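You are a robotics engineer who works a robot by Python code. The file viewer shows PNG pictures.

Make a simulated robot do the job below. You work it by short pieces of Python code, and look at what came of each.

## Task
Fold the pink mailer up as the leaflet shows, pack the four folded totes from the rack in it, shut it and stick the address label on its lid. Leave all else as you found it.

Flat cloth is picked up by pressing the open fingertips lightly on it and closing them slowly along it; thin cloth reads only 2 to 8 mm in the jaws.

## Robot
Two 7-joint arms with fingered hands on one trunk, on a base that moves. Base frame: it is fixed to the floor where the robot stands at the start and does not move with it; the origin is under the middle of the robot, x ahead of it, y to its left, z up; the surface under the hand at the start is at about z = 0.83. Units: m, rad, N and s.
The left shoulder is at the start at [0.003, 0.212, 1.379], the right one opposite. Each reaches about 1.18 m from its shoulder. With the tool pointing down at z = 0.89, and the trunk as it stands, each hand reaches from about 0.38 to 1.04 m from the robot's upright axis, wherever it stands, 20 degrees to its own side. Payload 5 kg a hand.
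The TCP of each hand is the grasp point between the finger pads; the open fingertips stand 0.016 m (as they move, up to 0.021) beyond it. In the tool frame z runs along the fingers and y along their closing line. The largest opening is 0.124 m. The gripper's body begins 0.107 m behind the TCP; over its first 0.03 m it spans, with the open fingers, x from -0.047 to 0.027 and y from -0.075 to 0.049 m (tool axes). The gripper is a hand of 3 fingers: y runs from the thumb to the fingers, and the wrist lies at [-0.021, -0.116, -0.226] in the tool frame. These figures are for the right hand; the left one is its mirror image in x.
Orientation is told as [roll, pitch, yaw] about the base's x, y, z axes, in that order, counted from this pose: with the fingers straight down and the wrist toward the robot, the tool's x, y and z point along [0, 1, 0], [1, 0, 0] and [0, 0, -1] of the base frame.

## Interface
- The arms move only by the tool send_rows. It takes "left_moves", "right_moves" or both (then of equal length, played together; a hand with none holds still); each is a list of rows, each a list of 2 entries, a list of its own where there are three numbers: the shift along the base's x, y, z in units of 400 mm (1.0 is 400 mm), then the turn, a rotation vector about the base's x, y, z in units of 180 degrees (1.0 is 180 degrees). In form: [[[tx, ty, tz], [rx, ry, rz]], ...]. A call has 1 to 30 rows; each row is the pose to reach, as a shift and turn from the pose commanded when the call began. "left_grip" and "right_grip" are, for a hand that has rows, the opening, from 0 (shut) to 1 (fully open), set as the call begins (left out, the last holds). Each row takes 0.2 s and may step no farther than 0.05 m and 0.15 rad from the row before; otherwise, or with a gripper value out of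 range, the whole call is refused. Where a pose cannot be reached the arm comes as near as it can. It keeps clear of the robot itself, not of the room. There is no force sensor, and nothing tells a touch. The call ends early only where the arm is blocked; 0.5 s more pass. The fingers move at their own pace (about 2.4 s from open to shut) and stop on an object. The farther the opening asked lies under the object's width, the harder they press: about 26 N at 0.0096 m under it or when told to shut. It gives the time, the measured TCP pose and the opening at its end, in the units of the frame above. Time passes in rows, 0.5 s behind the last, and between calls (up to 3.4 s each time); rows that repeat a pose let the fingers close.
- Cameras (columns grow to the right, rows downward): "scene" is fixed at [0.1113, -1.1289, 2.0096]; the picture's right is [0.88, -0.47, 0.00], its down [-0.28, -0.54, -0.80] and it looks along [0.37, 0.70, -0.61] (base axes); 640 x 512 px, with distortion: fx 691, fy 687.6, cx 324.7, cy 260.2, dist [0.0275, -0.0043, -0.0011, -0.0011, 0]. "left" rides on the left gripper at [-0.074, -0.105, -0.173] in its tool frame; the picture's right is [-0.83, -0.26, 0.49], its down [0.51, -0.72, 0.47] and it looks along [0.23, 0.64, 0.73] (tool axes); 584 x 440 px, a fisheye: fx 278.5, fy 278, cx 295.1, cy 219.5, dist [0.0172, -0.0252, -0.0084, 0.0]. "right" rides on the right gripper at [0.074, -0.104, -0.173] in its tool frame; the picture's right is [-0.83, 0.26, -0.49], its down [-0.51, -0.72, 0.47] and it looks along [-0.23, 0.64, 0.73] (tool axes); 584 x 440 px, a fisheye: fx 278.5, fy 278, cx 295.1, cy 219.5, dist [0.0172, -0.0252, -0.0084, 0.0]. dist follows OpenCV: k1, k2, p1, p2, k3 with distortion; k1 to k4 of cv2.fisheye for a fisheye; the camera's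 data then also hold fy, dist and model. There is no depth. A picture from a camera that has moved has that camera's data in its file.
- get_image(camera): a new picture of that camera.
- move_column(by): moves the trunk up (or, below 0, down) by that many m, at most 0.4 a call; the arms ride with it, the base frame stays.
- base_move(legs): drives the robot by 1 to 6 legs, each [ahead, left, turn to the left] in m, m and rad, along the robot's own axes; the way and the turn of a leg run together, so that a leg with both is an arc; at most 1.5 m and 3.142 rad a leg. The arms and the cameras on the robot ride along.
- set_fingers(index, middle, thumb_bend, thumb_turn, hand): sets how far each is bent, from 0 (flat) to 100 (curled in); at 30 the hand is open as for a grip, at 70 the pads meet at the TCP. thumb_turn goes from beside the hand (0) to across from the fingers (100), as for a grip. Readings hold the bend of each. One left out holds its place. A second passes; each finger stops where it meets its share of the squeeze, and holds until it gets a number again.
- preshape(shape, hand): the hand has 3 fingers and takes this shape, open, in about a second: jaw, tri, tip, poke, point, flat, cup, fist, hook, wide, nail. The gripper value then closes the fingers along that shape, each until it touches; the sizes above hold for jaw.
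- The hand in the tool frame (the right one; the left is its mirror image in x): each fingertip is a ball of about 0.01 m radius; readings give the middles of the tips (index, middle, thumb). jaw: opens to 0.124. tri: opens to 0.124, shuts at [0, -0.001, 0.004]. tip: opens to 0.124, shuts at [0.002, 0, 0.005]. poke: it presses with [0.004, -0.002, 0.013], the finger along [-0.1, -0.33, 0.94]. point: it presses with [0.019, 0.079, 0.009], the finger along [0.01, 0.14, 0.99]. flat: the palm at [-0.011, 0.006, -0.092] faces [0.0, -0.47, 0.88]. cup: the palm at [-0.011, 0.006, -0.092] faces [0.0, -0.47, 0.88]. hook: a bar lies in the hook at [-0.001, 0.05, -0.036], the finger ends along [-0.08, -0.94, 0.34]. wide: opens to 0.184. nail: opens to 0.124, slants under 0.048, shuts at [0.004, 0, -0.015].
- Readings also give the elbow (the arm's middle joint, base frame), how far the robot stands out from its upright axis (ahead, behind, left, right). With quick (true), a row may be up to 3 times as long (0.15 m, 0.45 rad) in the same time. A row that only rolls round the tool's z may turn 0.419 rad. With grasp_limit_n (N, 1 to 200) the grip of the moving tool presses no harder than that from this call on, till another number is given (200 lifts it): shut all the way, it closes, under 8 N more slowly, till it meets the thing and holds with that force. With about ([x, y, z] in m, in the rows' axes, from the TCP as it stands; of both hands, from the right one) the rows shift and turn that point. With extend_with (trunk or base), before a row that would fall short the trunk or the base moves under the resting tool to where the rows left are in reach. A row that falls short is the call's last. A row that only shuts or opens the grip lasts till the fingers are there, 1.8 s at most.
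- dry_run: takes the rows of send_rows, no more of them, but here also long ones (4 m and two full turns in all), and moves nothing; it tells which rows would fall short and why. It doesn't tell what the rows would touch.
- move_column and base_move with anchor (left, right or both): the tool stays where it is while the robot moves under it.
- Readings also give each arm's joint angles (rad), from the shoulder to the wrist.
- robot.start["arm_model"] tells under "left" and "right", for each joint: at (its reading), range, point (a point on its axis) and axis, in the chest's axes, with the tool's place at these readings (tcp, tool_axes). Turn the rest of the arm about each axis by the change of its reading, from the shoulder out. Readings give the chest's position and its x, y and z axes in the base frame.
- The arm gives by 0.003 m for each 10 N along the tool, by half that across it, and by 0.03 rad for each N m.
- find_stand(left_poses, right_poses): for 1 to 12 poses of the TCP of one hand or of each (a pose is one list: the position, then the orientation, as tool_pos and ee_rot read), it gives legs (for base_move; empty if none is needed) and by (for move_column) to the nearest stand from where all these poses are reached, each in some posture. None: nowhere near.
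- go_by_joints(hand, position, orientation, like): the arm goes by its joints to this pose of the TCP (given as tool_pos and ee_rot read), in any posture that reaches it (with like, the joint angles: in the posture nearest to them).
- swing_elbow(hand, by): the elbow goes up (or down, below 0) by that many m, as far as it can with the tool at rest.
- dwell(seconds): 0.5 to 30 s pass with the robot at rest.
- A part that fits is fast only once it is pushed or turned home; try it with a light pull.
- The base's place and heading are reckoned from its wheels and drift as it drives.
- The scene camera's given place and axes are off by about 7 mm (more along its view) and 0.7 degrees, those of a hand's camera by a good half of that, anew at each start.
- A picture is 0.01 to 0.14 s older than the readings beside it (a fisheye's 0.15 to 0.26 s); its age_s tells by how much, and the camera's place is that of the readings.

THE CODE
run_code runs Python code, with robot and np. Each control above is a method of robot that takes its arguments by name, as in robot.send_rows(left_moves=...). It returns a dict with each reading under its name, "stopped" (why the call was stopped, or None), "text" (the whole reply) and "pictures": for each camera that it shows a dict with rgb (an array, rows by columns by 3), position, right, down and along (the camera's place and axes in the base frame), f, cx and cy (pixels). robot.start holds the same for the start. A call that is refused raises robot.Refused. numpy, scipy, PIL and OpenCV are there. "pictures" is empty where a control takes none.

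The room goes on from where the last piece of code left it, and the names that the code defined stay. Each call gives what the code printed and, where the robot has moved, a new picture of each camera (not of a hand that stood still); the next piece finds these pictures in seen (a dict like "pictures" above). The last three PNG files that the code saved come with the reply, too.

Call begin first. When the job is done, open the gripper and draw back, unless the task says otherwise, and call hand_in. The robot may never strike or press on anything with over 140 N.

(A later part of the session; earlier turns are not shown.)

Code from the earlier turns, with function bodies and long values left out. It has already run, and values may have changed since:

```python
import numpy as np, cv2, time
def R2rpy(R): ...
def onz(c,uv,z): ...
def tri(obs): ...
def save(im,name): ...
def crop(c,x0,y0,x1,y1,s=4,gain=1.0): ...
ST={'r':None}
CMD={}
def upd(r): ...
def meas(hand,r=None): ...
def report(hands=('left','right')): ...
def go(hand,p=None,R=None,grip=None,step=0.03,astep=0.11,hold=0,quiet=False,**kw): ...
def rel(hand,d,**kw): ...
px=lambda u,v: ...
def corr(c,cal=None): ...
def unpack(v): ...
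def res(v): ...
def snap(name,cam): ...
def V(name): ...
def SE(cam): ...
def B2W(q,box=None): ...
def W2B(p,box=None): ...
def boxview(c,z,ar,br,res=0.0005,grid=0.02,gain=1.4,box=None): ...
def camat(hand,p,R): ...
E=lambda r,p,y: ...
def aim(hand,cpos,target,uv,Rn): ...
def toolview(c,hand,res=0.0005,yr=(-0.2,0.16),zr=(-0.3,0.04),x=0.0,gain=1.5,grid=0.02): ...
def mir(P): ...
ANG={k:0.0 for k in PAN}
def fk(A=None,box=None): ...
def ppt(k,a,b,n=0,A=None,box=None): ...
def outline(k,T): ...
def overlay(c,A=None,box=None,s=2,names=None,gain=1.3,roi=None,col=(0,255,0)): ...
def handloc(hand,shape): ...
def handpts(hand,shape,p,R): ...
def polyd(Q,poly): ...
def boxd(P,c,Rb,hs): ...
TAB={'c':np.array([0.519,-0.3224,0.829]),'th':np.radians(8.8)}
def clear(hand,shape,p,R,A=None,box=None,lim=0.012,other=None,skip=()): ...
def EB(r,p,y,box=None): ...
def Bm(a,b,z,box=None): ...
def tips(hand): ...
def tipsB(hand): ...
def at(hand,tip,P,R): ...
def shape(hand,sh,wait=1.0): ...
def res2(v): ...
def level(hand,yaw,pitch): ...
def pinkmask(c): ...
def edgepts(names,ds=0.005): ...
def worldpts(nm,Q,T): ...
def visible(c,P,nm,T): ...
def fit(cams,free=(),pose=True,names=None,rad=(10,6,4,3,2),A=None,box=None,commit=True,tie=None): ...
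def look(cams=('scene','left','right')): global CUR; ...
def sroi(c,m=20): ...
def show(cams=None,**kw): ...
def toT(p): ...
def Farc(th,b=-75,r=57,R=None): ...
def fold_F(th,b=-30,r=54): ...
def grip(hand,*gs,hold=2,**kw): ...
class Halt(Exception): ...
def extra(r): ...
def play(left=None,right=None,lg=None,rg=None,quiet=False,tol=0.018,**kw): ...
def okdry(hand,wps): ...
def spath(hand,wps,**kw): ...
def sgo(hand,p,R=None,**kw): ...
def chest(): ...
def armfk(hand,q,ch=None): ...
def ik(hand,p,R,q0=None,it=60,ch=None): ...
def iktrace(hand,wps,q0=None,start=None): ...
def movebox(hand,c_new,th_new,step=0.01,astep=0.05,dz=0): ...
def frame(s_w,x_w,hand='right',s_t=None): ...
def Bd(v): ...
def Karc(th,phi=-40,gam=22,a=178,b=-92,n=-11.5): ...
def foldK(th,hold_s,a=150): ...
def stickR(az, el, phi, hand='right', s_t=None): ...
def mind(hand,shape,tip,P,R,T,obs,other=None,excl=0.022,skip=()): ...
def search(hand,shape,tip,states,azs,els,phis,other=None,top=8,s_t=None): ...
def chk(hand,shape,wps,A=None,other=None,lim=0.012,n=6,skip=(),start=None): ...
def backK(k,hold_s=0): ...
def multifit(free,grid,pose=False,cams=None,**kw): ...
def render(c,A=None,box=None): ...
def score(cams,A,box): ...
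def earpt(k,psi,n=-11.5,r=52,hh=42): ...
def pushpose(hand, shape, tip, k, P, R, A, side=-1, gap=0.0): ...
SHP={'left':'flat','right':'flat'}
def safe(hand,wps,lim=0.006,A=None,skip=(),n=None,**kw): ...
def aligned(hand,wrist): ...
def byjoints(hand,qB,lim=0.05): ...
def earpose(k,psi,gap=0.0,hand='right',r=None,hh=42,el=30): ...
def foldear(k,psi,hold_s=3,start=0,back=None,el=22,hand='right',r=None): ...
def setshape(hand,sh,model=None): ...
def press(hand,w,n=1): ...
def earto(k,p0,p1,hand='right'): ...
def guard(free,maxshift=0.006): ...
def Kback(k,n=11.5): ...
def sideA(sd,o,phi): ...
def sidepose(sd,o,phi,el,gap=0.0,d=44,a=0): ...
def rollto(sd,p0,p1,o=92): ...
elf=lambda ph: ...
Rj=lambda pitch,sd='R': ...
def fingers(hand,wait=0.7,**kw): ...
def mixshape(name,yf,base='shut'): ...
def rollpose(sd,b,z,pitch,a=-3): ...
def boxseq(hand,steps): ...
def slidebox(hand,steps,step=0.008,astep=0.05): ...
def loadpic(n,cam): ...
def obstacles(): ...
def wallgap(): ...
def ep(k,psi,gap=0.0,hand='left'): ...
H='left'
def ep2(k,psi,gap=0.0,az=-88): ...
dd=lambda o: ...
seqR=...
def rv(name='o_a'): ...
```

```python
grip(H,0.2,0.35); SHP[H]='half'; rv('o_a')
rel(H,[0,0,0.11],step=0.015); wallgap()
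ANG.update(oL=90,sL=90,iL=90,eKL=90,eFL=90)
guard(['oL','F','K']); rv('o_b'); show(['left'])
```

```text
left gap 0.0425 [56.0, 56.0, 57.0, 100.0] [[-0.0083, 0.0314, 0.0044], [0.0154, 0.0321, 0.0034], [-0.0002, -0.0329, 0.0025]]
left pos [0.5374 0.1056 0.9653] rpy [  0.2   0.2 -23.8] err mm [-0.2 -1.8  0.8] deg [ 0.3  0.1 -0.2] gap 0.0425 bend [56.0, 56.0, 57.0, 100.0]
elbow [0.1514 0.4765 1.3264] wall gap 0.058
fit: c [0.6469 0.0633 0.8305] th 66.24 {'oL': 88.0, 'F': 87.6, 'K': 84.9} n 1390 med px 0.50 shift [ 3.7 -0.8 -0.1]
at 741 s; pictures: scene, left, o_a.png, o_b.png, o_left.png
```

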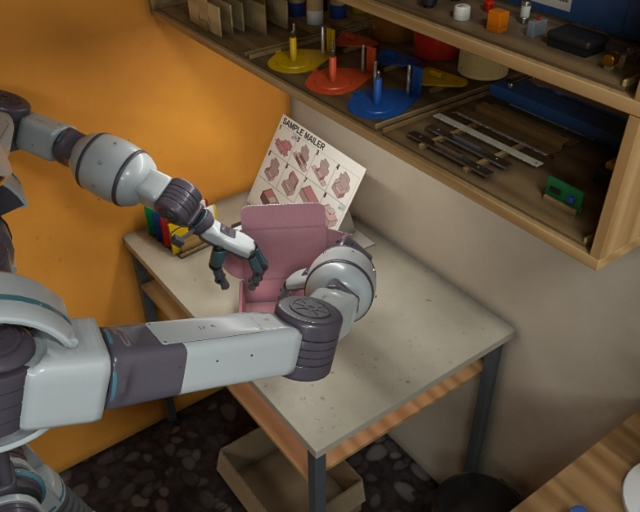

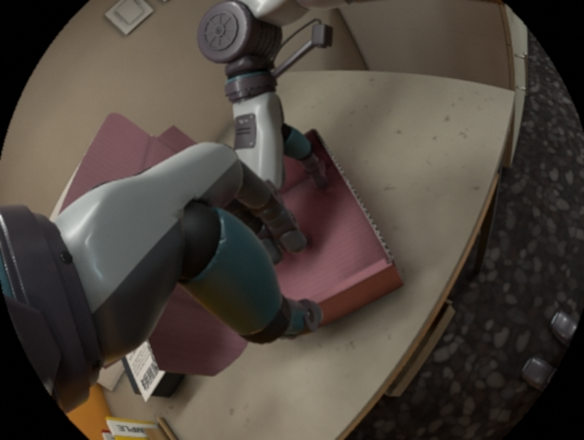

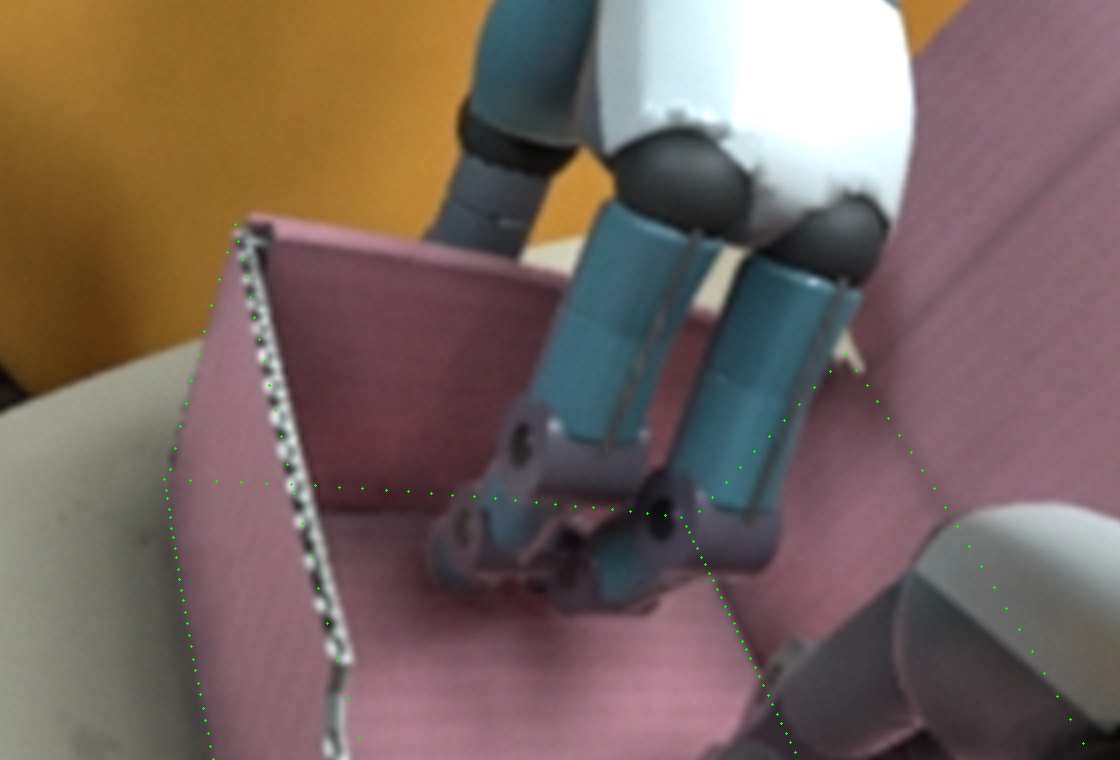

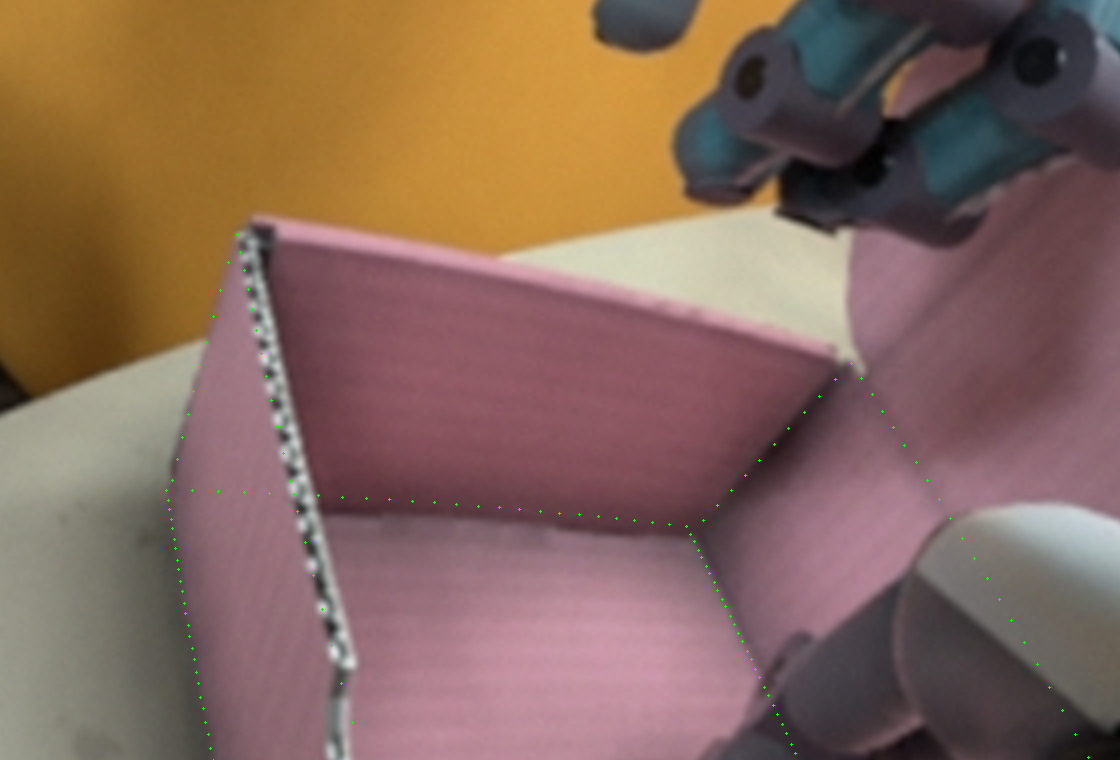

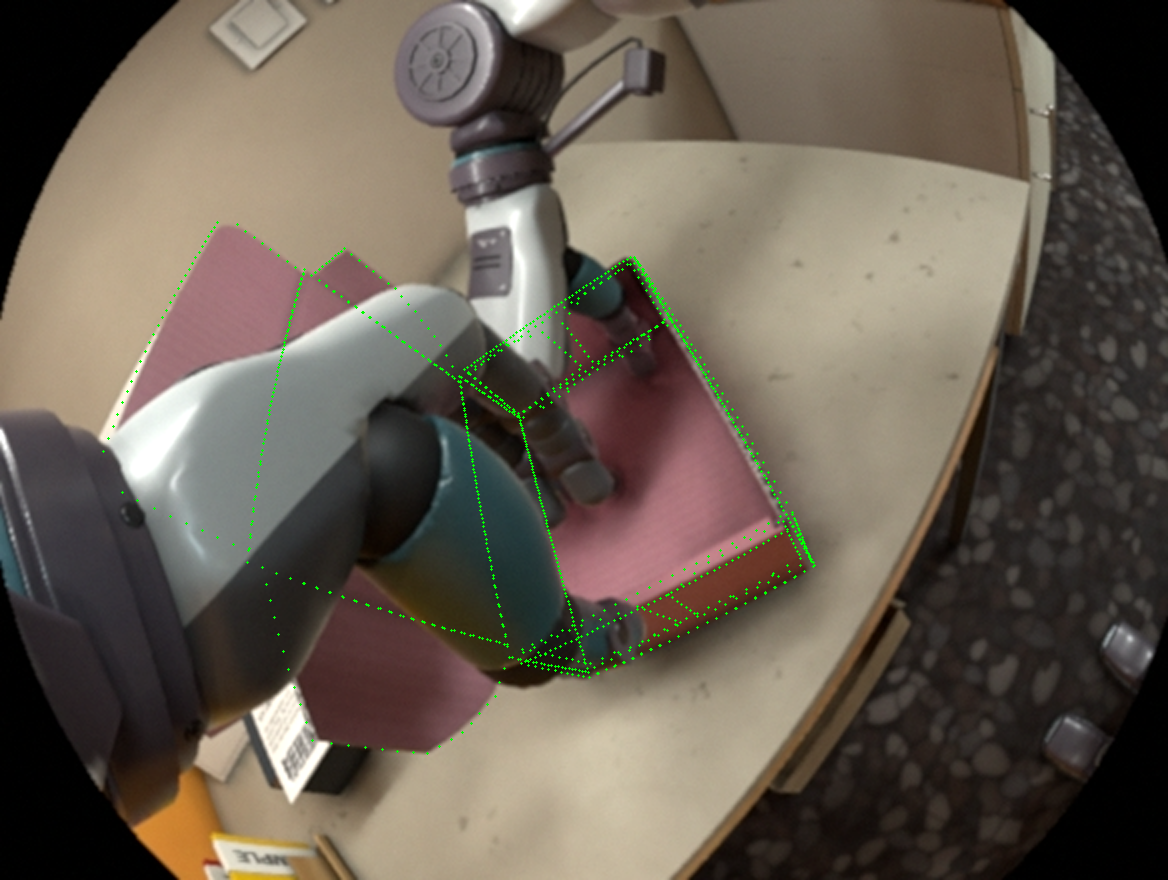

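```python
ANG.update(oL=90)
thT=np.degrees(TAB['th']); print(thT)
wl=[(np.array([0.46,0.19,1.03]),E(0,0,-10)),(np.array([0.50,0.36,1.05]),E(0,0,50)),(np.array([0.53,0.45,1.03]),E(0,0,thT+90))]
iktrace('left',wl); okdry('left',wl); chk('left','half',wl,other=(SHP['right'],*meas('right')))
p,R=CMD['right']
wr=[(p+[0,0,0.13],R),(Bm(-77,0,150),EB(0,0,0))]
iktrace('right',wr); okdry('right',wr); chk('right','j6',wr)
```

```text
8.4
  q [ 1.34  1.66 -1.57  2.38  0.85 -0.8   0.83] err 0.000 margin 0.13 elbow [0.02 0.5  1.38] wrist [0.35 0.23 1.26]
  q [ 1.4   1.63 -1.54  2.2   0.77 -1.33  1.62] err 0.000 margin 0.14 elbow [0.03 0.5  1.38] wrist [0.41 0.28 1.28]
  q [ 1.43  1.44 -1.54  1.87  0.94 -1.73  2.18] err 0.000 margin 0.28 elbow [0.12 0.48 1.35] wrist [0.53 0.33 1.26]
chk left {(1, 'wL'): (7.8, 'index')}
  q [ 1.51  0.07 -1.69  1.08  2.08 -1.06 -1.2 ] err 0.000 margin 0.42 elbow [ 0.49 -0.41  1.29] wrist [ 0.75 -0.06  1.19]
  q [ 1.85  0.23 -2.13  1.71  1.29 -0.43  0.54] err 0.000 margin 0.43 elbow [ 0.49 -0.49  1.43] wrist [ 0.59 -0.12  1.21]
chk right {}
at 741 s; pictures: scene
```

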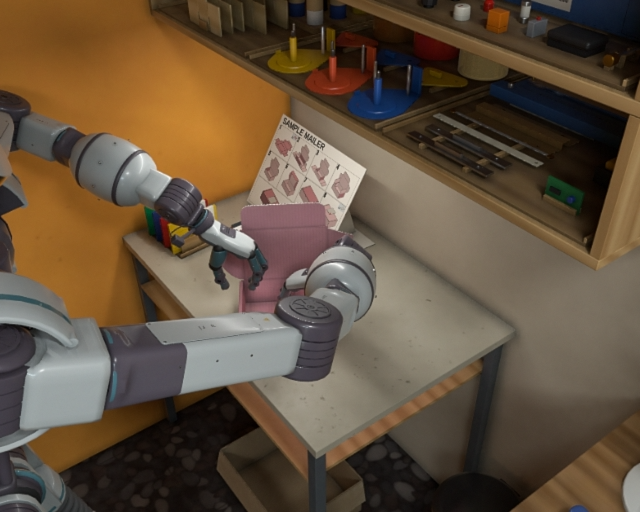

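```python
p,R=CMD['left']
safe('left',[(p+Bd([-0.05,0.02,0.04]),R)]); wallgap()
r=upd(robot.swing_elbow(hand='left',by=-0.17)); print(extra(r)); wallgap(); print(r['left_joint angles']); report(['left'])
wl=[(np.array([0.46,0.22,1.02]),E(0,0,5)),(np.array([0.50,0.36,1.03]),E(0,0,50)),(np.array([0.53,0.45,1.02]),E(0,0,thT+90))]
iktrace('left',wl)
for w in wl: safe('left',[w]); wallgap(); print(ST['r']['left_joint angles'])
snap('rk1','left');
```

```text
left pos [0.4994 0.0687 1.0053] rpy [  0.5   0.  -23.8] err mm [ 0.2 -1.   0.8] deg [ 0.4 -0.2 -0.2] gap 0.0429 bend [56.0, 56.0, 57.0, 100.0]
elbow [0.147  0.4808 1.3319] wall gap 0.053
[]
elbow [0.0926 0.4403 1.1621] wall gap 0.085
[0.258, 1.119, -0.34, 2.349, 0.841, -1.173, 0.466]
left pos [0.499  0.0702 1.0051] rpy [  0.2   0.  -23.8] err mm [-0.2  0.5  0.6] deg [ 0.2 -0.1 -0.2] gap 0.0429 bend [56.0, 56.0, 57.0, 100.0]
  q [-0.5   1.25  0.4   2.39  0.75 -1.13  0.85] err 0.000 margin 0.13 elbow [-0.03  0.47  1.25] wrist [0.34 0.23 1.25]
  q [-0.28  1.3   0.26  2.19  0.64 -1.49  1.43] err 0.000 margin 0.16 elbow [0.01 0.48 1.26] wrist [0.41 0.28 1.26]
  q [ 0.53  1.33 -0.52  1.86  0.76 -1.87  2.05] err 0.000 margin 0.14 elbow [0.11 0.48 1.27] wrist [0.53 0.33 1.25]
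TOO CLOSE left {(0, 'wL'): (-0.5, 'middle')}
Traceback (most recent call last):
  File "code116", line 6, in <module>
    for w in wl: safe('left',[w]); wallgap(); print(ST['r']['left_joint angles'])
                 ~~~~^^^^^^^^^^^^
  File "code53", line 12, in safe
    if bad: print('TOO CLOSE',hand,bad); raise Halt()
                                         ^^^^^^^^^^^^
Halt
at 746 s; pictures: scene, left
```

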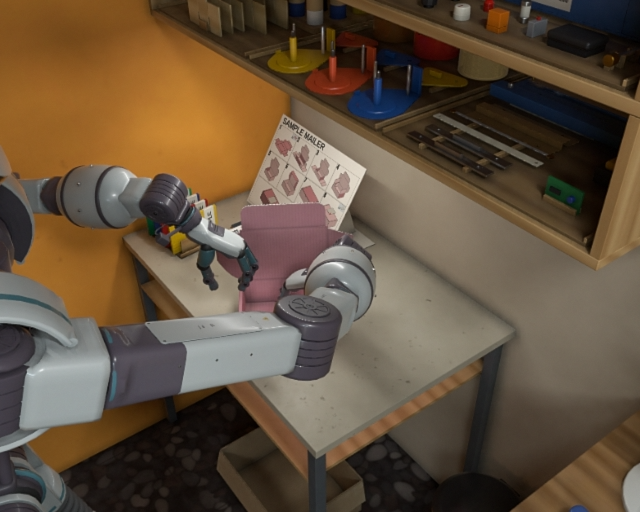

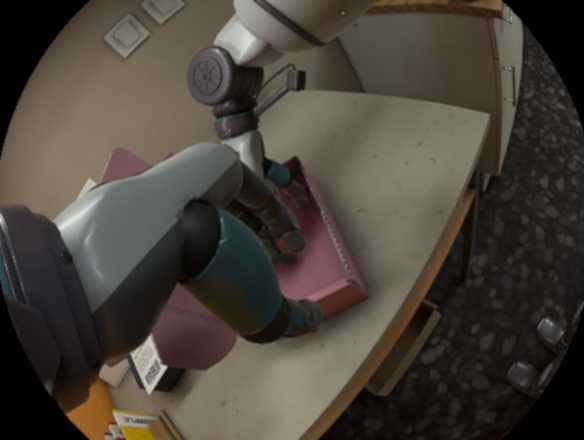

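```python
p,R=CMD['left']
wl=[(p+[0,0,0.075],R),(np.array([0.485,0.24,1.08]),E(0,0,5)),(np.array([0.51,0.36,1.06]),E(0,0,50)),(np.array([0.53,0.45,1.02]),E(0,0,thT+90))]
iktrace('left',wl)
for w in wl: safe('left',[w]); wallgap(); print(ST['r']['left_joint angles'])
snap('rk1','left');
```

```text
q [ 0.38  1.15 -0.29  2.4   0.98 -1.28  0.49] err 0.000 margin 0.12 elbow [0.11 0.45 1.19] wrist [0.4  0.14 1.31]
  q [-0.33  1.23  0.44  2.35  0.91 -1.26  0.72] err 0.000 margin 0.12 elbow [-0.01  0.47  1.23] wrist [0.37 0.25 1.31]
  q [-0.17  1.28  0.24  2.19  0.67 -1.56  1.37] err 0.000 margin 0.19 elbow [0.02 0.48 1.24] wrist [0.42 0.28 1.29]
  q [ 0.54  1.33 -0.53  1.86  0.76 -1.86  2.05] err 0.000 margin 0.14 elbow [0.11 0.48 1.27] wrist [0.53 0.33 1.25]
left pos [0.4978 0.0688 1.0807] rpy [  0.3   0.1 -23.8] err mm [-1.4 -0.9  1.2] deg [ 0.3 -0.  -0.2] gap 0.0429 bend [56.0, 56.0, 57.0, 100.0]
elbow [0.1162 0.4496 1.188 ] wall gap 0.079
[0.386, 1.154, -0.295, 2.403, 0.979, -1.29, 0.494]
left pos [0.4836 0.2391 1.0818] rpy [-0.1  0.   5.2] err mm [-1.4 -0.9  1.8] deg [-0.1 -0.   0.2] gap 0.0429 bend [56.0, 56.0, 57.0, 100.0]
elbow [-0.0067  0.4591  1.1998] wall gap 0.052
[-0.26, 1.162, 0.412, 2.353, 0.895, -1.323, 0.677]
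left pos [0.5083 0.36   1.0589] rpy [-0.2  0.1 50.1] err mm [-1.7  0.  -1.1] deg [-0.2 -0.1  0.1] gap 0.0429 bend [56.0, 56.0, 57.0, 100.0]
elbow [0.0172 0.4624 1.1948] wall gap 0.052
[-0.103, 1.168, 0.251, 2.194, 0.62, -1.632, 1.274]
left pos [0.5279 0.4505 1.0194] rpy [ 0.2  0.3 98.5] err mm [-2.1  0.5 -0.6] deg [-0.3  0.2  0.1] gap 0.0429 bend [56.0, 56.0, 57.0, 100.0]
elbow [0.1019 0.4557 1.1941] wall gap 0.071
[0.335, 1.162, -0.185, 1.866, 0.586, -1.99, 1.894]
at 753 s; pictures: scene, left
```

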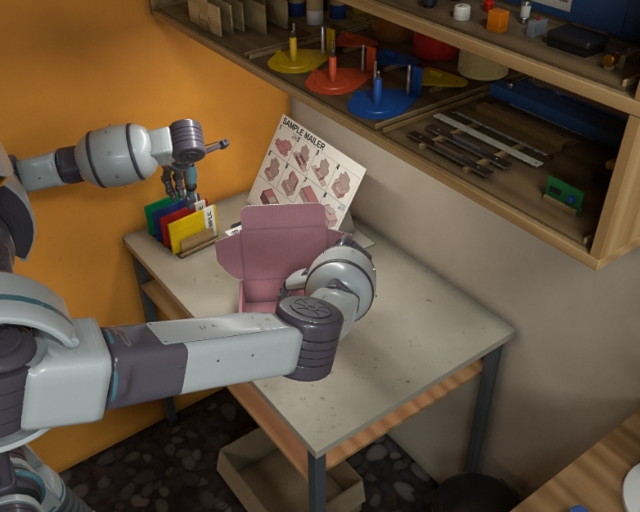

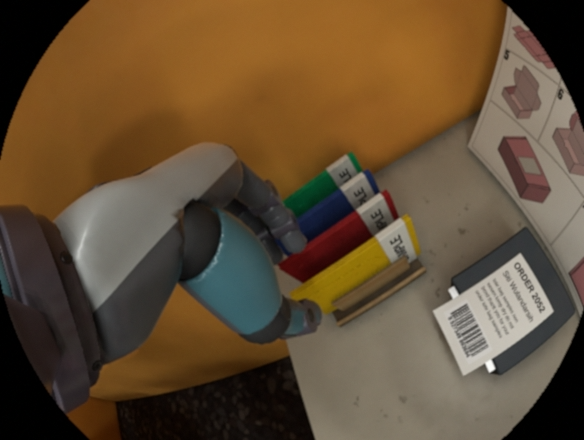

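```python
w2=(np.array([0.46,0.53,1.0]),E(0,0,85))
w3=aim('left',np.array([0.38,0.40,1.07]),np.array([0.56,0.56,0.89]),(400,200),E(0,-20,60))
for w in (w2,w3): print(w[0].round(3),np.degrees(R2rpy(w[1])).round(0), toT(w[0]), clear('left','half',*w,lim=0.04))
iktrace('left',[w2,w3]); okdry('left',[w2,w3])
safe('left',[w2]); wallgap(); c=snap('rk2','left'); save(crop(c,200,60,584,440,s=3,gain=1.3),'rk2')
save(crop(V('rk1'),200,60,584,440,s=3,gain=1.3),'rk1')
```

```text
[0.46 0.53 1.  ] [ 0.  0. 85.] [ 67.4 853.3 169.5] {}
[0.419 0.563 0.934] [ -5. -18.  55.] [ 31.8 891.5 103.7] {'rack': (3.0, 'index'), 'owall': (28.0, 'middle')}
  q [-0.    1.83 -0.45  1.92  0.96 -1.19  2.11] err 0.000 margin 0.23 elbow [0.07 0.48 1.48] wrist [0.43 0.42 1.23]
  q [ 0.05  1.86 -0.91  1.99 -0.03 -0.91  2.54] err 0.000 margin 0.46 elbow [0.06 0.48 1.49] wrist [0.28 0.44 1.11]
left pos [0.4597 0.5296 1.0007] rpy [-0.3  0.1 84.7] err mm [-0.3 -0.4  0.7] deg [-0.1 -0.3 -0.3] gap 0.0429 bend [56.0, 56.0, 57.0, 100.0]
elbow [0.0649 0.4857 1.469 ] wall gap 0.036
at 754 s; pictures: scene, left, rk2.png, rk1.png
```

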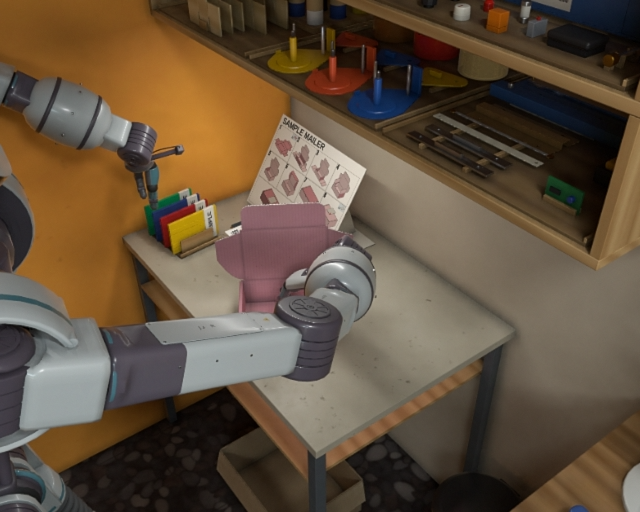

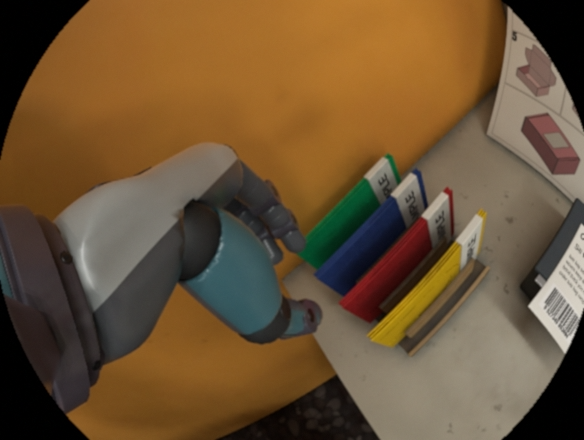

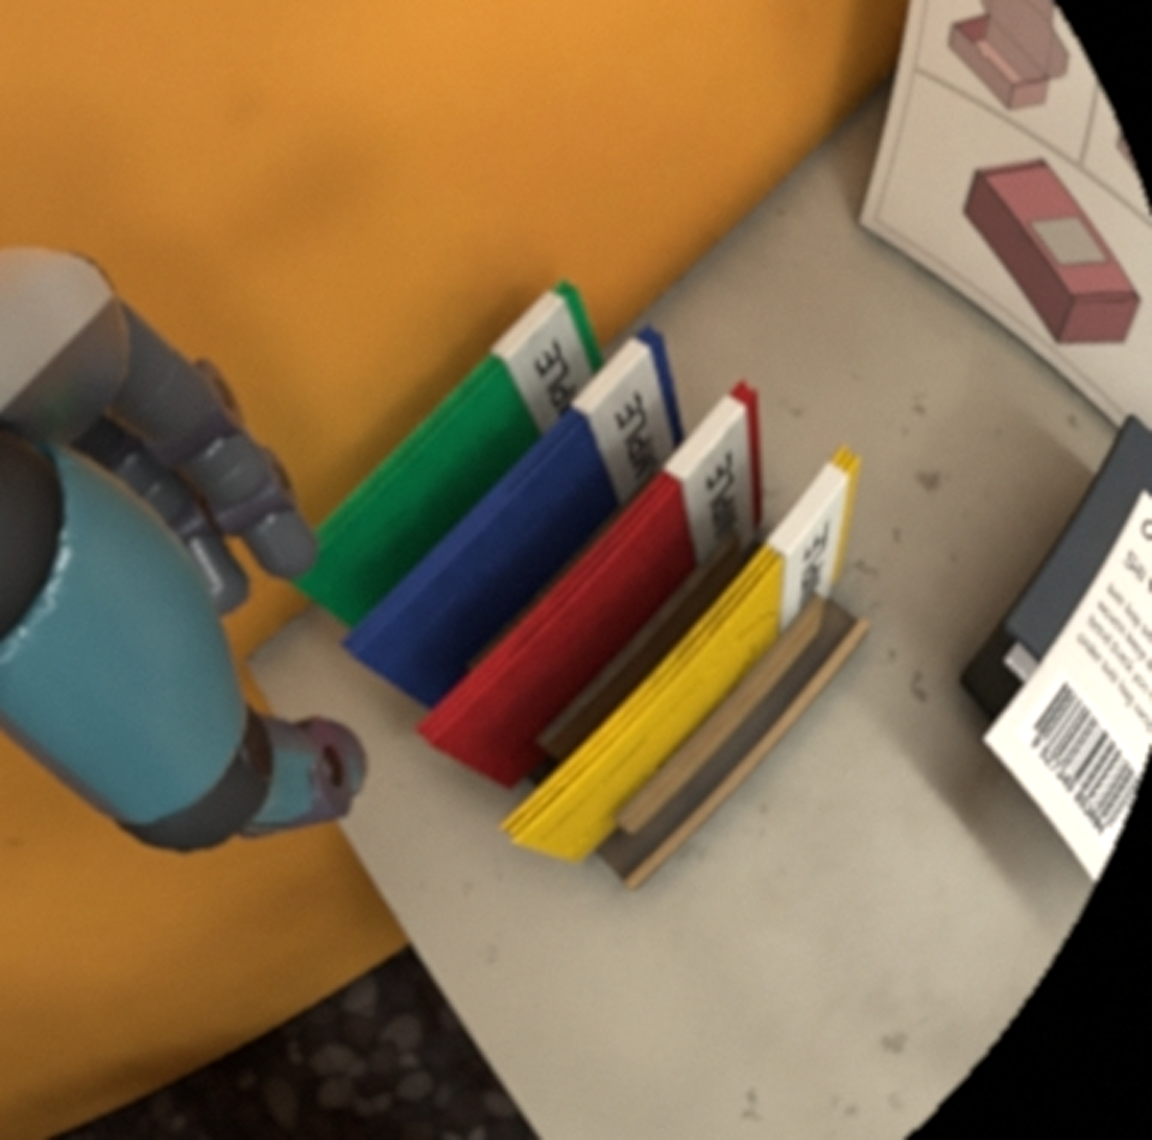

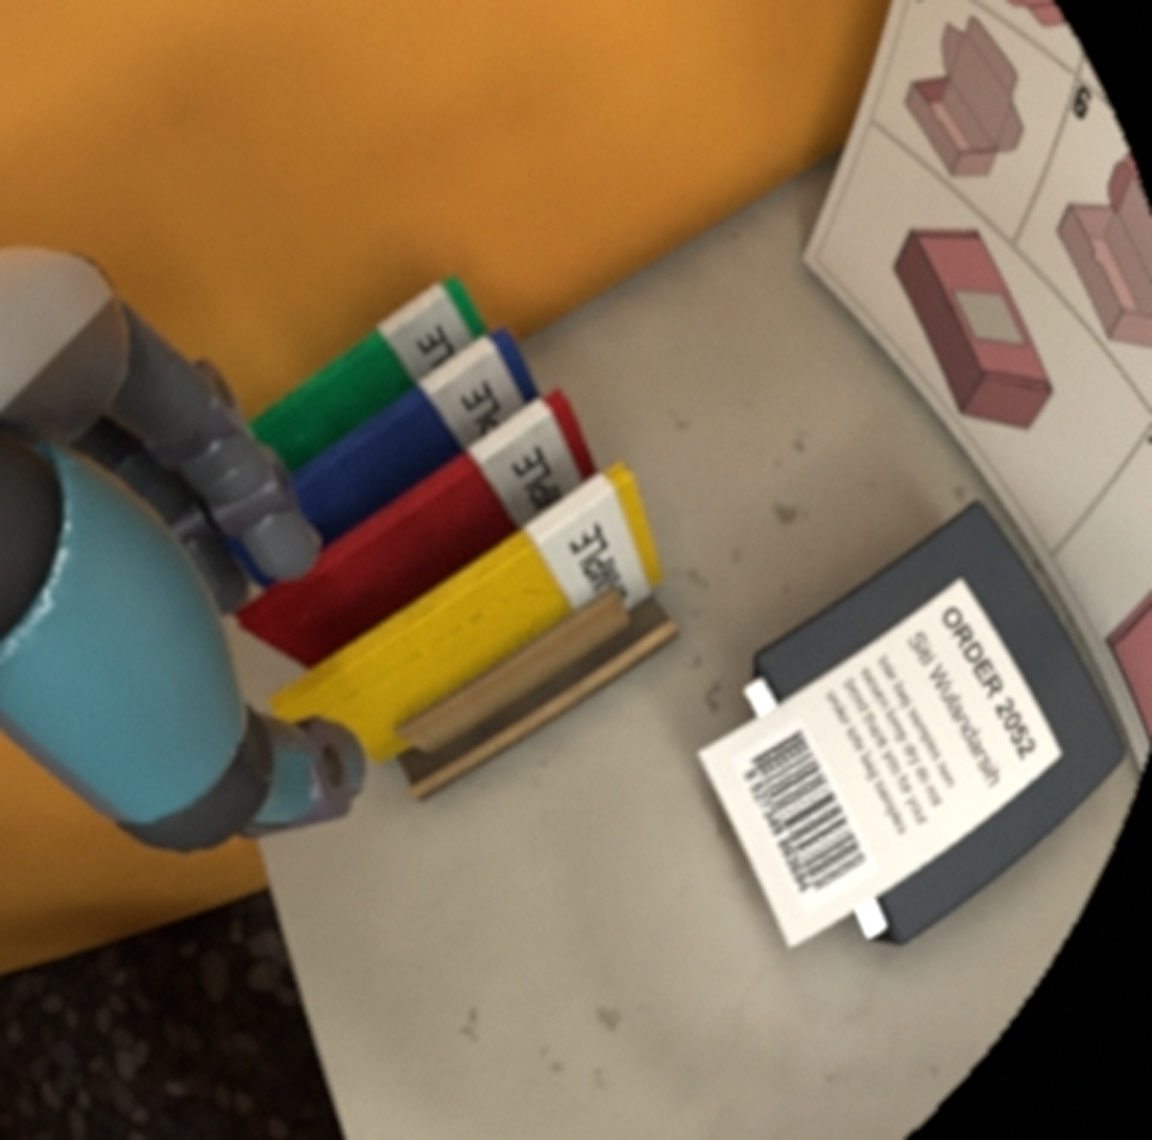

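```python
cp=lambda X,Y,x0=200,y0=60,s=3:(x0+(X+0.5)/s-0.5,y0+(Y+0.5)/s-0.5)
c1,c2=V('rk1'),V('rk2')
obs={'Yfar-':((630,472),(859,458)),'Yfar+':((620,461),(845,445)),'Rfar-':((566,398),(756,392)),'Rfar+':((557,389),(742,381)),'Bfar-':((513,335),(663,335)),'Bfar+':((504,327),(648,325)),'Gfar-':((461,283),(577,288)),'Gfar+':((452,276),(563,280)),
'Ynear+':((268,702),(501,828)),'Rnear-':((243,624),(432,745)),'Yband':((534,535),(782,556)),'Rband':((477,458),(682,484)),'Bband':((428,392),(587,418)),'Gband':((386,336),(507,360)),
'Ybot':((380,760),(580,862)),'base_n':((420,800),(634,890)),'base_f':((679,632),(868,625)),'div_n':((400,733),(622,823)),'div_f':((617,590),(820,595)),'labNL':((698,752),(984,738)),'labNR':((791,948),(1098,880))}
for k_,(a_,b_) in obs.items():
    P,e=tri([(c1,cp(*a_)),(c2,cp(*b_))]); print(k_,toT(P),e)
for k_,uv in {'Yn-':(516,842),'Yn+':(501,828),'Rn-':(432,745),'Rn+':(418,731),'Bn-':(356,657),'Bn+':(344,644),'Yf-':(859,458),'Yf+':(845,445),'Gf-':(577,288),'Gf+':(563,280)}.items(): print(k_,toT(onz(c2,cp(*uv),0.926)[0]))
print(toT(c1['position']),toT(c2['position']))
```

```text
Yfar- [230.8 804.6 107.5] [[-0.0, 1.5], [-0.3, -1.6]]
Yfar+ [230.2 810.  109. ] [[-0.0, 1.0], [-0.2, -1.1]]
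Rfar- [227.  846.3 107. ] [[0.0, 1.1], [-0.3, -1.2]]
Rfar+ [226.3 851.8 108.1] [[0.0, 0.6], [-0.2, -0.7]]
Bfar- [224.5 888.3 105.5] [[0.1, 0.8], [-0.2, -0.9]]
Bfar+ [223.6 894.7 106.2] [[0.0, 0.3], [-0.1, -0.3]]
Gfar- [219.3 928.2 107.7] [[0.1, 0.5], [-0.2, -0.5]]
Gfar+ [218.  934.1 109.1] [[0.0, 0.2], [-0.1, -0.2]]
Ynear+ [ 74.6 798.5 101.2] [[-0.2, 0.6], [0.0, -0.8]]
Rnear- [ 73.  834.5 101.1] [[-0.3, 1.2], [0.0, -1.6]]
Yband [190.3 802.4 106.6] [[-0.2, 2.0], [-0.3, -2.4]]
Rband [186.  842.3 107.6] [[-0.1, 1.9], [-0.4, -2.2]]
Bband [182.3 885.  105.9] [[0.0, 1.1], [-0.3, -1.3]]
Gband [179.  924.6 108. ] [[0.0, 0.3], [-0.1, -0.4]]
Ybot [ 78.4 790.9  10.2] [[-0.4, 1.0], [0.1, -1.3]]
base_n [ 86.8 768.7  -1. ] [[-0.2, 0.6], [0.1, -0.7]]
base_f [225.8 780.6   5.3] [[-0.0, 0.3], [-0.0, -0.3]]
div_n [101.2 786.9  41.1] [[-0.3, 0.9], [0.0, -1.1]]
div_f [209.3 797.5  41.8] [[-0.1, 0.5], [-0.1, -0.6]]
labNL [205.3 715.6  72.9] [[-0.3, 1.5], [-0.0, -1.6]]
labNR [206.6 639.9  67.8] [[-0.1, 0.2], [0.0, -0.2]]
Yn- [ 74.4 792.9  95.5]
Yn+ [ 73.3 799.4  95.5]
Rn- [ 71.2 835.5  95.5]
Rn+ [ 70.1 842.5  95.5]
Bn- [ 67.6 879.1  95.5]
Bn+ [ 66.8 886.3  95.5]
Yf- [235.6 806.8  95.5]
Yf+ [236.2 813.4  95.5]
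Gf- [224.5 937.4  95.5]
Gf+ [224.  945.4  95.5]
[196.2 661.6 364.2] [110.8 734.4 345.5]
at 754 s; pictures: none, as the robot has not moved
```

```python
upd(robot.dwell(seconds=0.5)); snap('rk2','left')
safe('left',[(np.array([0.44,0.47,0.985]),E(0,-12,70))]); wallgap(); upd(robot.dwell(seconds=0.5)); snap('rk3','left')
safe('left',[(np.array([0.50,0.40,0.975]),E(0,-10,92))]); wallgap(); upd(robot.dwell(seconds=0.5)); snap('rk4','left')
for n in ('rk2','rk3','rk4'): save(crop(V(n),200,60,584,440,s=3,gain=1.3),n)
print(ST['r']['left_joint angles'])
```

```text
left pos [0.4383 0.4681 0.9862] rpy [ -0.1 -11.7  70. ] err mm [-1.7 -1.9  1.2] deg [-0.3 -0.  -0.1] gap 0.0429 bend [56.0, 56.0, 57.0, 100.0]
elbow [0.0649 0.4856 1.4705] wall gap 0.036
left pos [0.5009 0.4012 0.9754] rpy [  0.1 -10.   91.7] err mm [0.9 1.2 0.4] deg [-0.   0.1 -0.2] gap 0.0429 bend [56.0, 56.0, 57.0, 100.0]
elbow [0.0946 0.4582 1.2062] wall gap 0.067
[0.319, 1.199, -0.428, 2.014, 0.44, -1.983, 2.032]
at 759 s; pictures: scene, left, rk2.png, rk3.png, rk4.png
```

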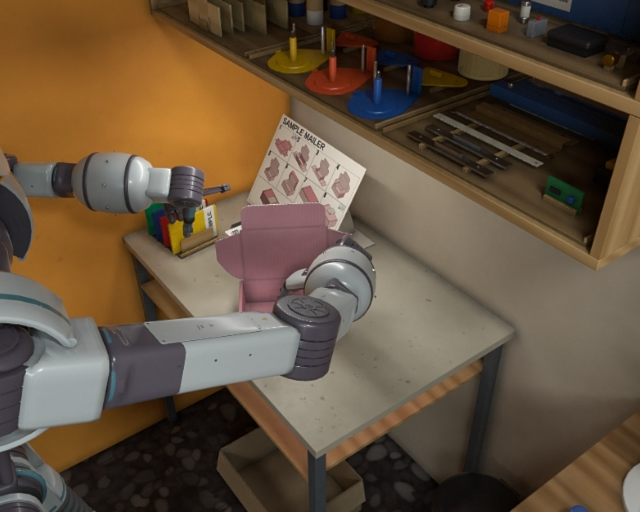

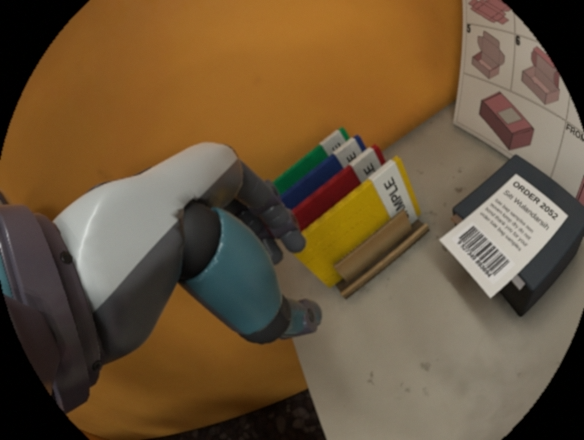

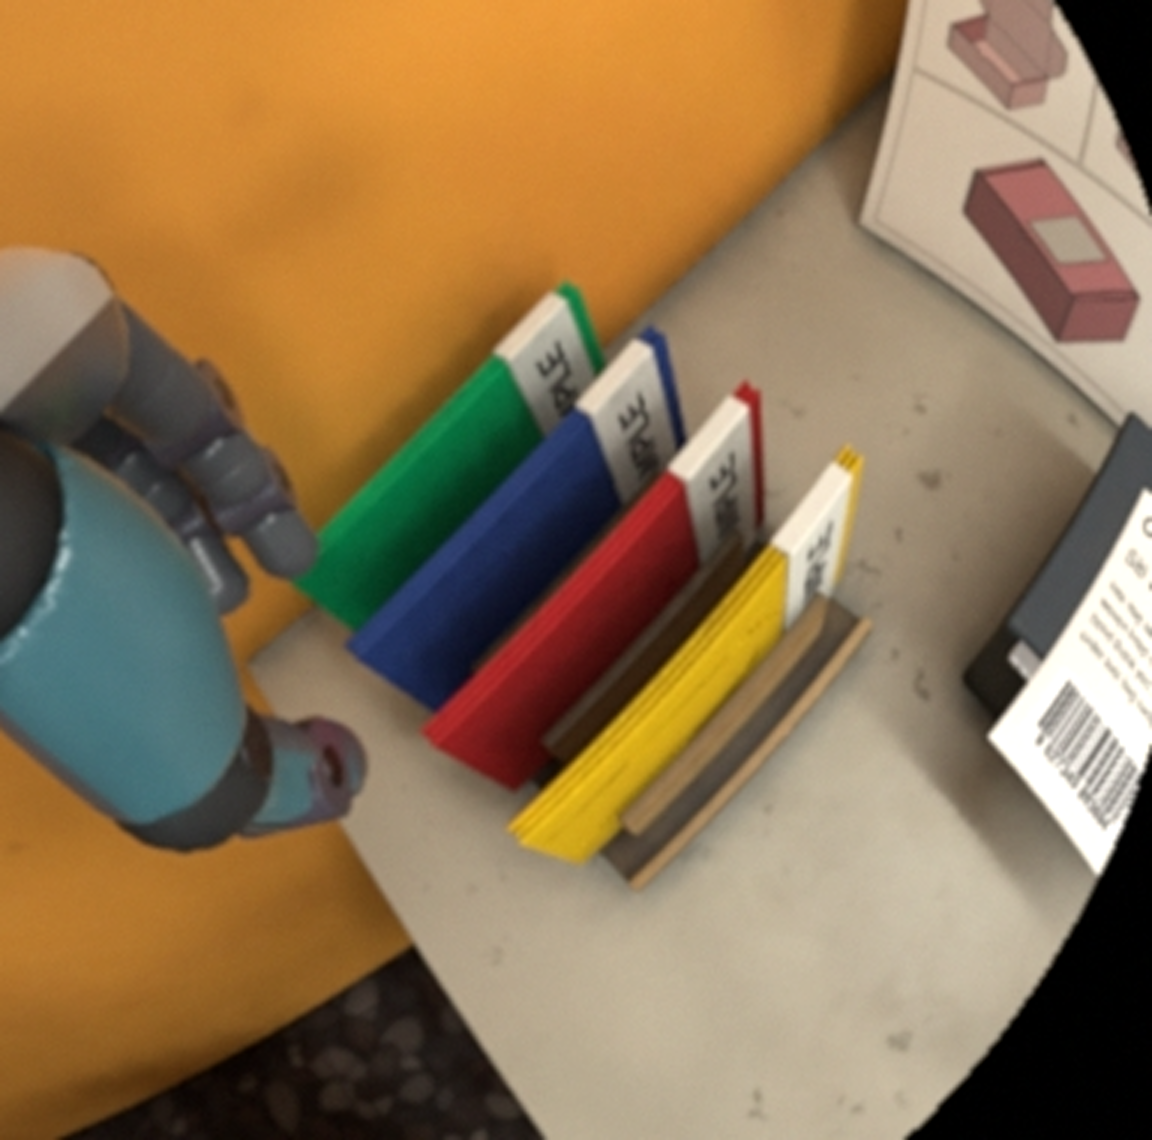

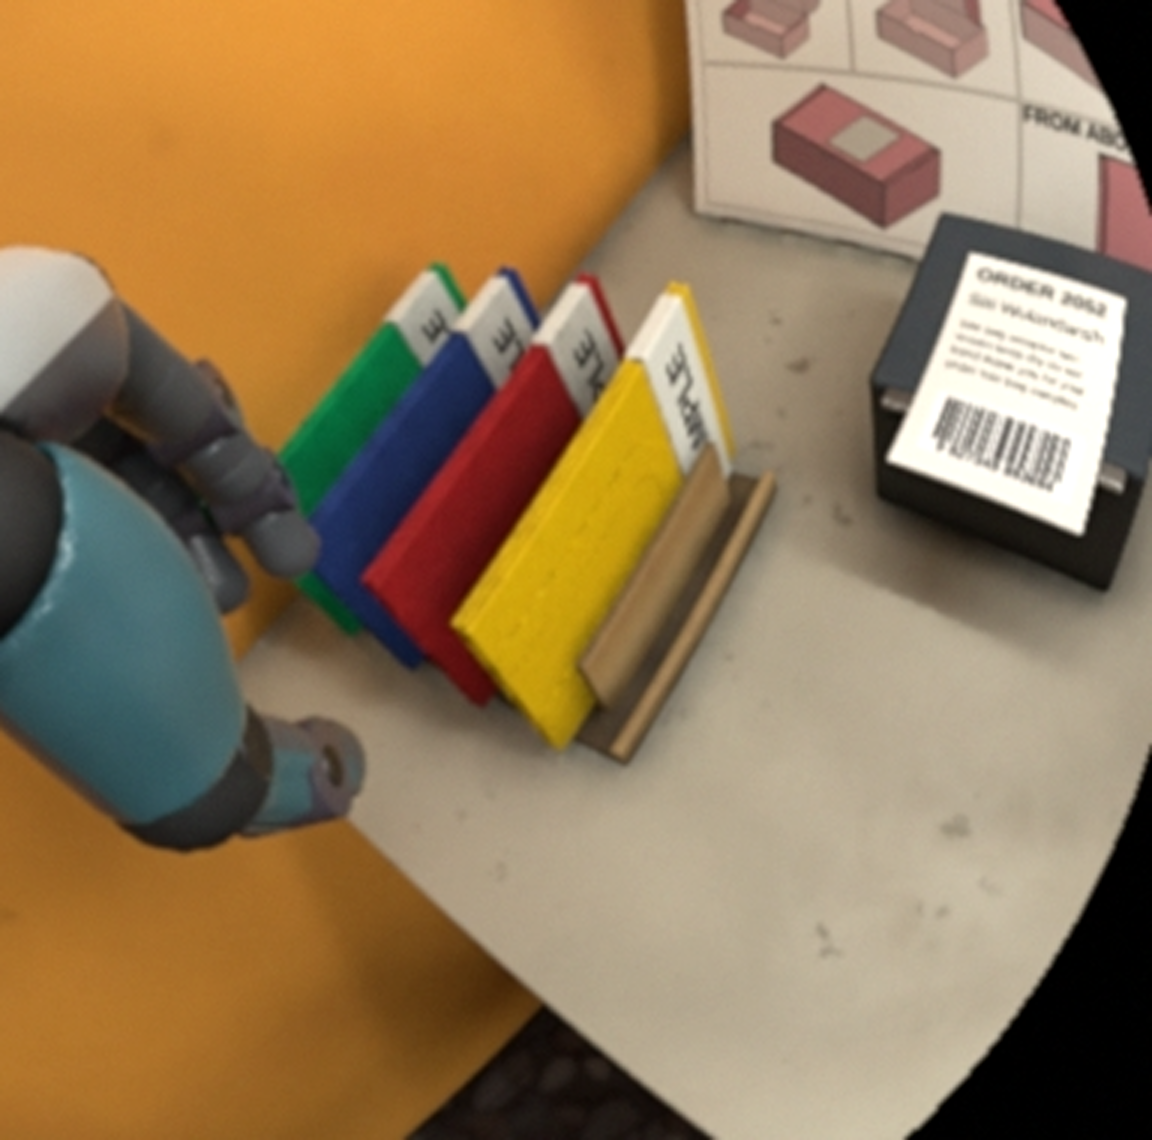

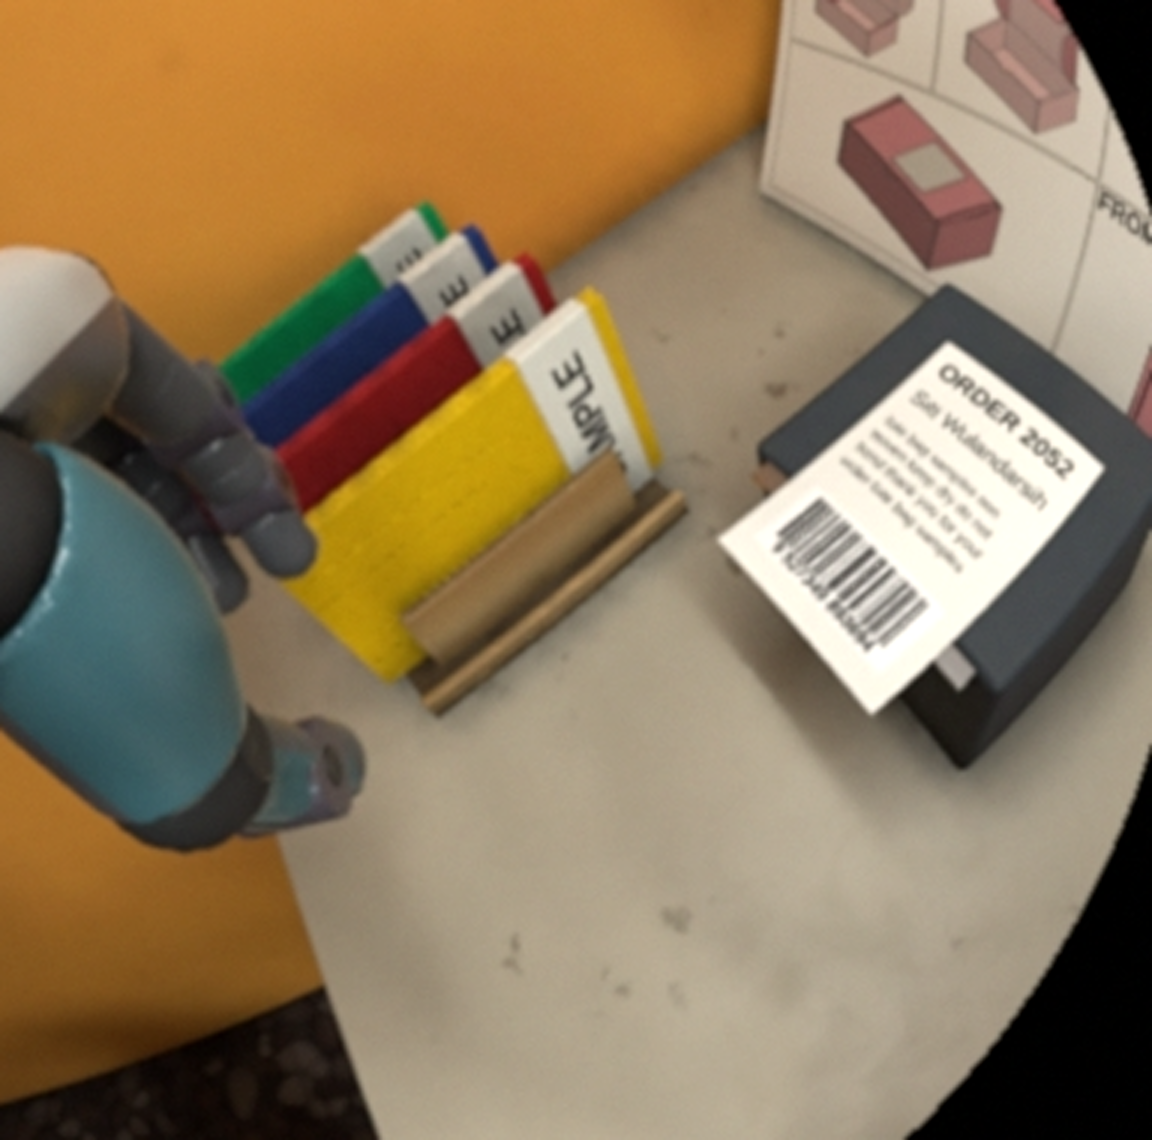

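```python
C4=[V('rk%d'%i) for i in (1,2,3,4)]
obs={'Yfar-':[(630,472),(863,457),(690,287),(598,294)],'Rfar-':[(566,398),(759,392),(598,279),(535,259)],'Bfar-':[(513,335),(666,335),(517,272),(481,230)],'Gfar-':[(461,283),(580,289),(446,267),(433,207)],
'Yfar+':[(620,461),(849,444),(673,282),(589,285)],'Gfar+':[(452,276),(566,280),(433,262),(425,201)],
'Ynear-':[None,(522,843),(469,631),None],'Ynear+':[(268,702),(507,828),(451,622),None],'Rnear-':[(243,624),(437,747),(378,585),None],'Rnear+':[None,(424,733),(361,576),None],
'Yband':[(534,535),(787,556),(643,362),(518,364)],'Rband':[(477,458),(686,484),(548,348),(456,320)],'Bband':[(428,392),(591,419),(467,335),(406,288)],'Gband':[(386,336),(510,361),(398,324),(366,256)],
'Ybot':[(380,760),(584,864),(562,750),(391,683)],'base_n':[(420,800),(638,891),(626,767),(438,717)],
'labNL':[(698,752),(988,736),(887,459),(718,540)],'labNR':[(791,948),(1098,874),(1083,534),(872,715)],'labFL':[(961,577),(1146,490),(969,252),(949,341)],'labFR':[(1061,752),None,(1127,297),(1105,466)],
'dispNL':[(754,664),(1010,628),(870,382),(758,446)],'dispNR':[(899,942),None,(1143,479),(997,690)],'dispFL':[(977,500),(1131,413),(944,212),(947,283)],'dispNRb':[None,None,(1106,592),(963,770)],'dispNLb':[None,(965,677),(877,495),None]}
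PT={}
for k_,o in obs.items():
    P,e=tri([(c,cp(*x)) for c,x in zip(C4,o) if x]); PT[k_]=P; print(k_,toT(P),P.round(4),np.abs(e).max())
```

```text
Yfar- [231.9 805.6 107.4] [0.6297 0.5068 0.9379] 1.0
Rfar- [228.3 847.9 105.9] [0.62   0.5481 0.9364] 0.9
Bfar- [225.2 889.7 105.2] [0.6108 0.5891 0.9357] 1.0
Gfar- [220.1 930.4 106.3] [0.5998 0.6286 0.9368] 1.3
Yfar+ [231.5 811.5 108.7] [0.6285 0.5126 0.9392] 1.1
Gfar+ [218.7 935.4 109.2] [0.5977 0.6333 0.9397] 1.4
Ynear- [ 78.7 792.6 105.6] [0.4801 0.4716 0.9361] 0.1
Ynear+ [ 77.7 797.7 107.3] [0.4784 0.4765 0.9378] 1.4
Rnear- [ 75.6 833.2 106. ] [0.4711 0.5113 0.9365] 0.4
Rnear+ [ 74.7 838.4 110. ] [0.4695 0.5163 0.9405] 0.6
Yband [192.  803.4 105.6] [0.5905 0.4989 0.9361] 1.0
Rband [187.1 843.8 106.7] [0.5798 0.5381 0.9372] 0.7
Bband [182.9 885.1 106.6] [0.5696 0.5783 0.9371] 1.0
Gband [179.5 925.4 107.9] [0.5604 0.6177 0.9384] 1.4
Ybot [ 78.8 792.6   6.3] [0.4802 0.4716 0.8368] 0.7
base_n [ 88.4 769.8  -2.5] [0.493  0.4505 0.828 ] 0.9
labNL [207.1 716.8  73.4] [0.6181 0.4154 0.9039] 0.6
labNR [208.8 641.6  69. ] [0.6308 0.3412 0.8995] 2.3
labFL [319.5 716.   75.9] [0.7295 0.431  0.9064] 0.7
labFR [319.1 640.1  77. ] [0.7402 0.3559 0.9075] 0.9
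dispNL [238.4 734.7  74. ] [0.6465 0.4377 0.9045] 1.3
dispNR [240.7 620.7  70.3] [0.6654 0.3252 0.9008] 1.0
dispFL [344.8 735.8  73.8] [0.7516 0.4542 0.9043] 0.8
dispNRb [243.8 620.1  -4.3] [0.6685 0.3251 0.8262] 0.4
dispNLb [2.423e+02 7.372e+02 2.000e-01] [0.65   0.4407 0.8307] 0.4
at 759 s; pictures: none, as the robot has not moved
```

```python
p,R=CMD['right']
spath('right',[(p+[0,0,0.03],R)],step=0.01)
spath('right',[(p+[0,0,0.13],R)],step=0.02)
grip('right',0.42); SHP['right']='half'
guard(['F','K','lid'],maxshift=0.01)
safe('right',[(Bm(-77,0,140),EB(0,0,0))])
print(ST['r']['right_joint angles'], ST['r']['right_elbow'])
guard(['F','K','lid']); show(['scene','right'])
```

```text
right pos [0.6768 0.0399 0.8708] rpy [  0.   -0.3 114.9] err mm [-1.3  0.7  0.8] deg [-0.  -0.  -0.1] gap 0.0769 bend [46.0, 45.0, 45.0, 99.0]
right pos [0.6766 0.0387 0.9696] rpy [ 1.000e-01 -3.000e-01  1.149e+02] err mm [-1.5 -0.5 -0.4] deg [-0.   0.  -0.1] gap 0.0769 bend [46.0, 45.0, 45.0, 99.0]
right gap 0.052 [54.0, 53.0, 53.0, 100.0] [[0.0091, 0.0358, 0.0049], [-0.0155, 0.0359, 0.0045], [0.0005, -0.0373, 0.0018]]
fit: c [0.6454 0.0643 0.8305] th 65.81 {'F': 90.0, 'K': 86.1, 'lid': -0.1} n 1095 med px 0.48 shift [-1.5  0.9 -0.4]
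right pos [ 0.6128 -0.0076  0.9713] rpy [ 0.1  0.1 65.9] err mm [-1.1 -1.6  0.8] deg [-0.1  0.2  0.1] gap 0.052 bend [54.0, 53.0, 53.0, 100.0]
[1.806, 0.251, -2.105, 1.721, 1.237, -0.457, 0.56] [0.4936, -0.4996, 1.4118]
fit: c [0.6462 0.0658 0.8305] th 65.41 {'F': 89.6, 'K': 86.2, 'lid': -0.5} n 873 med px 0.48 shift [ 0.8  1.5 -0.4]
at 766 s; pictures: scene, right, o_scene.png, o_right.png
```

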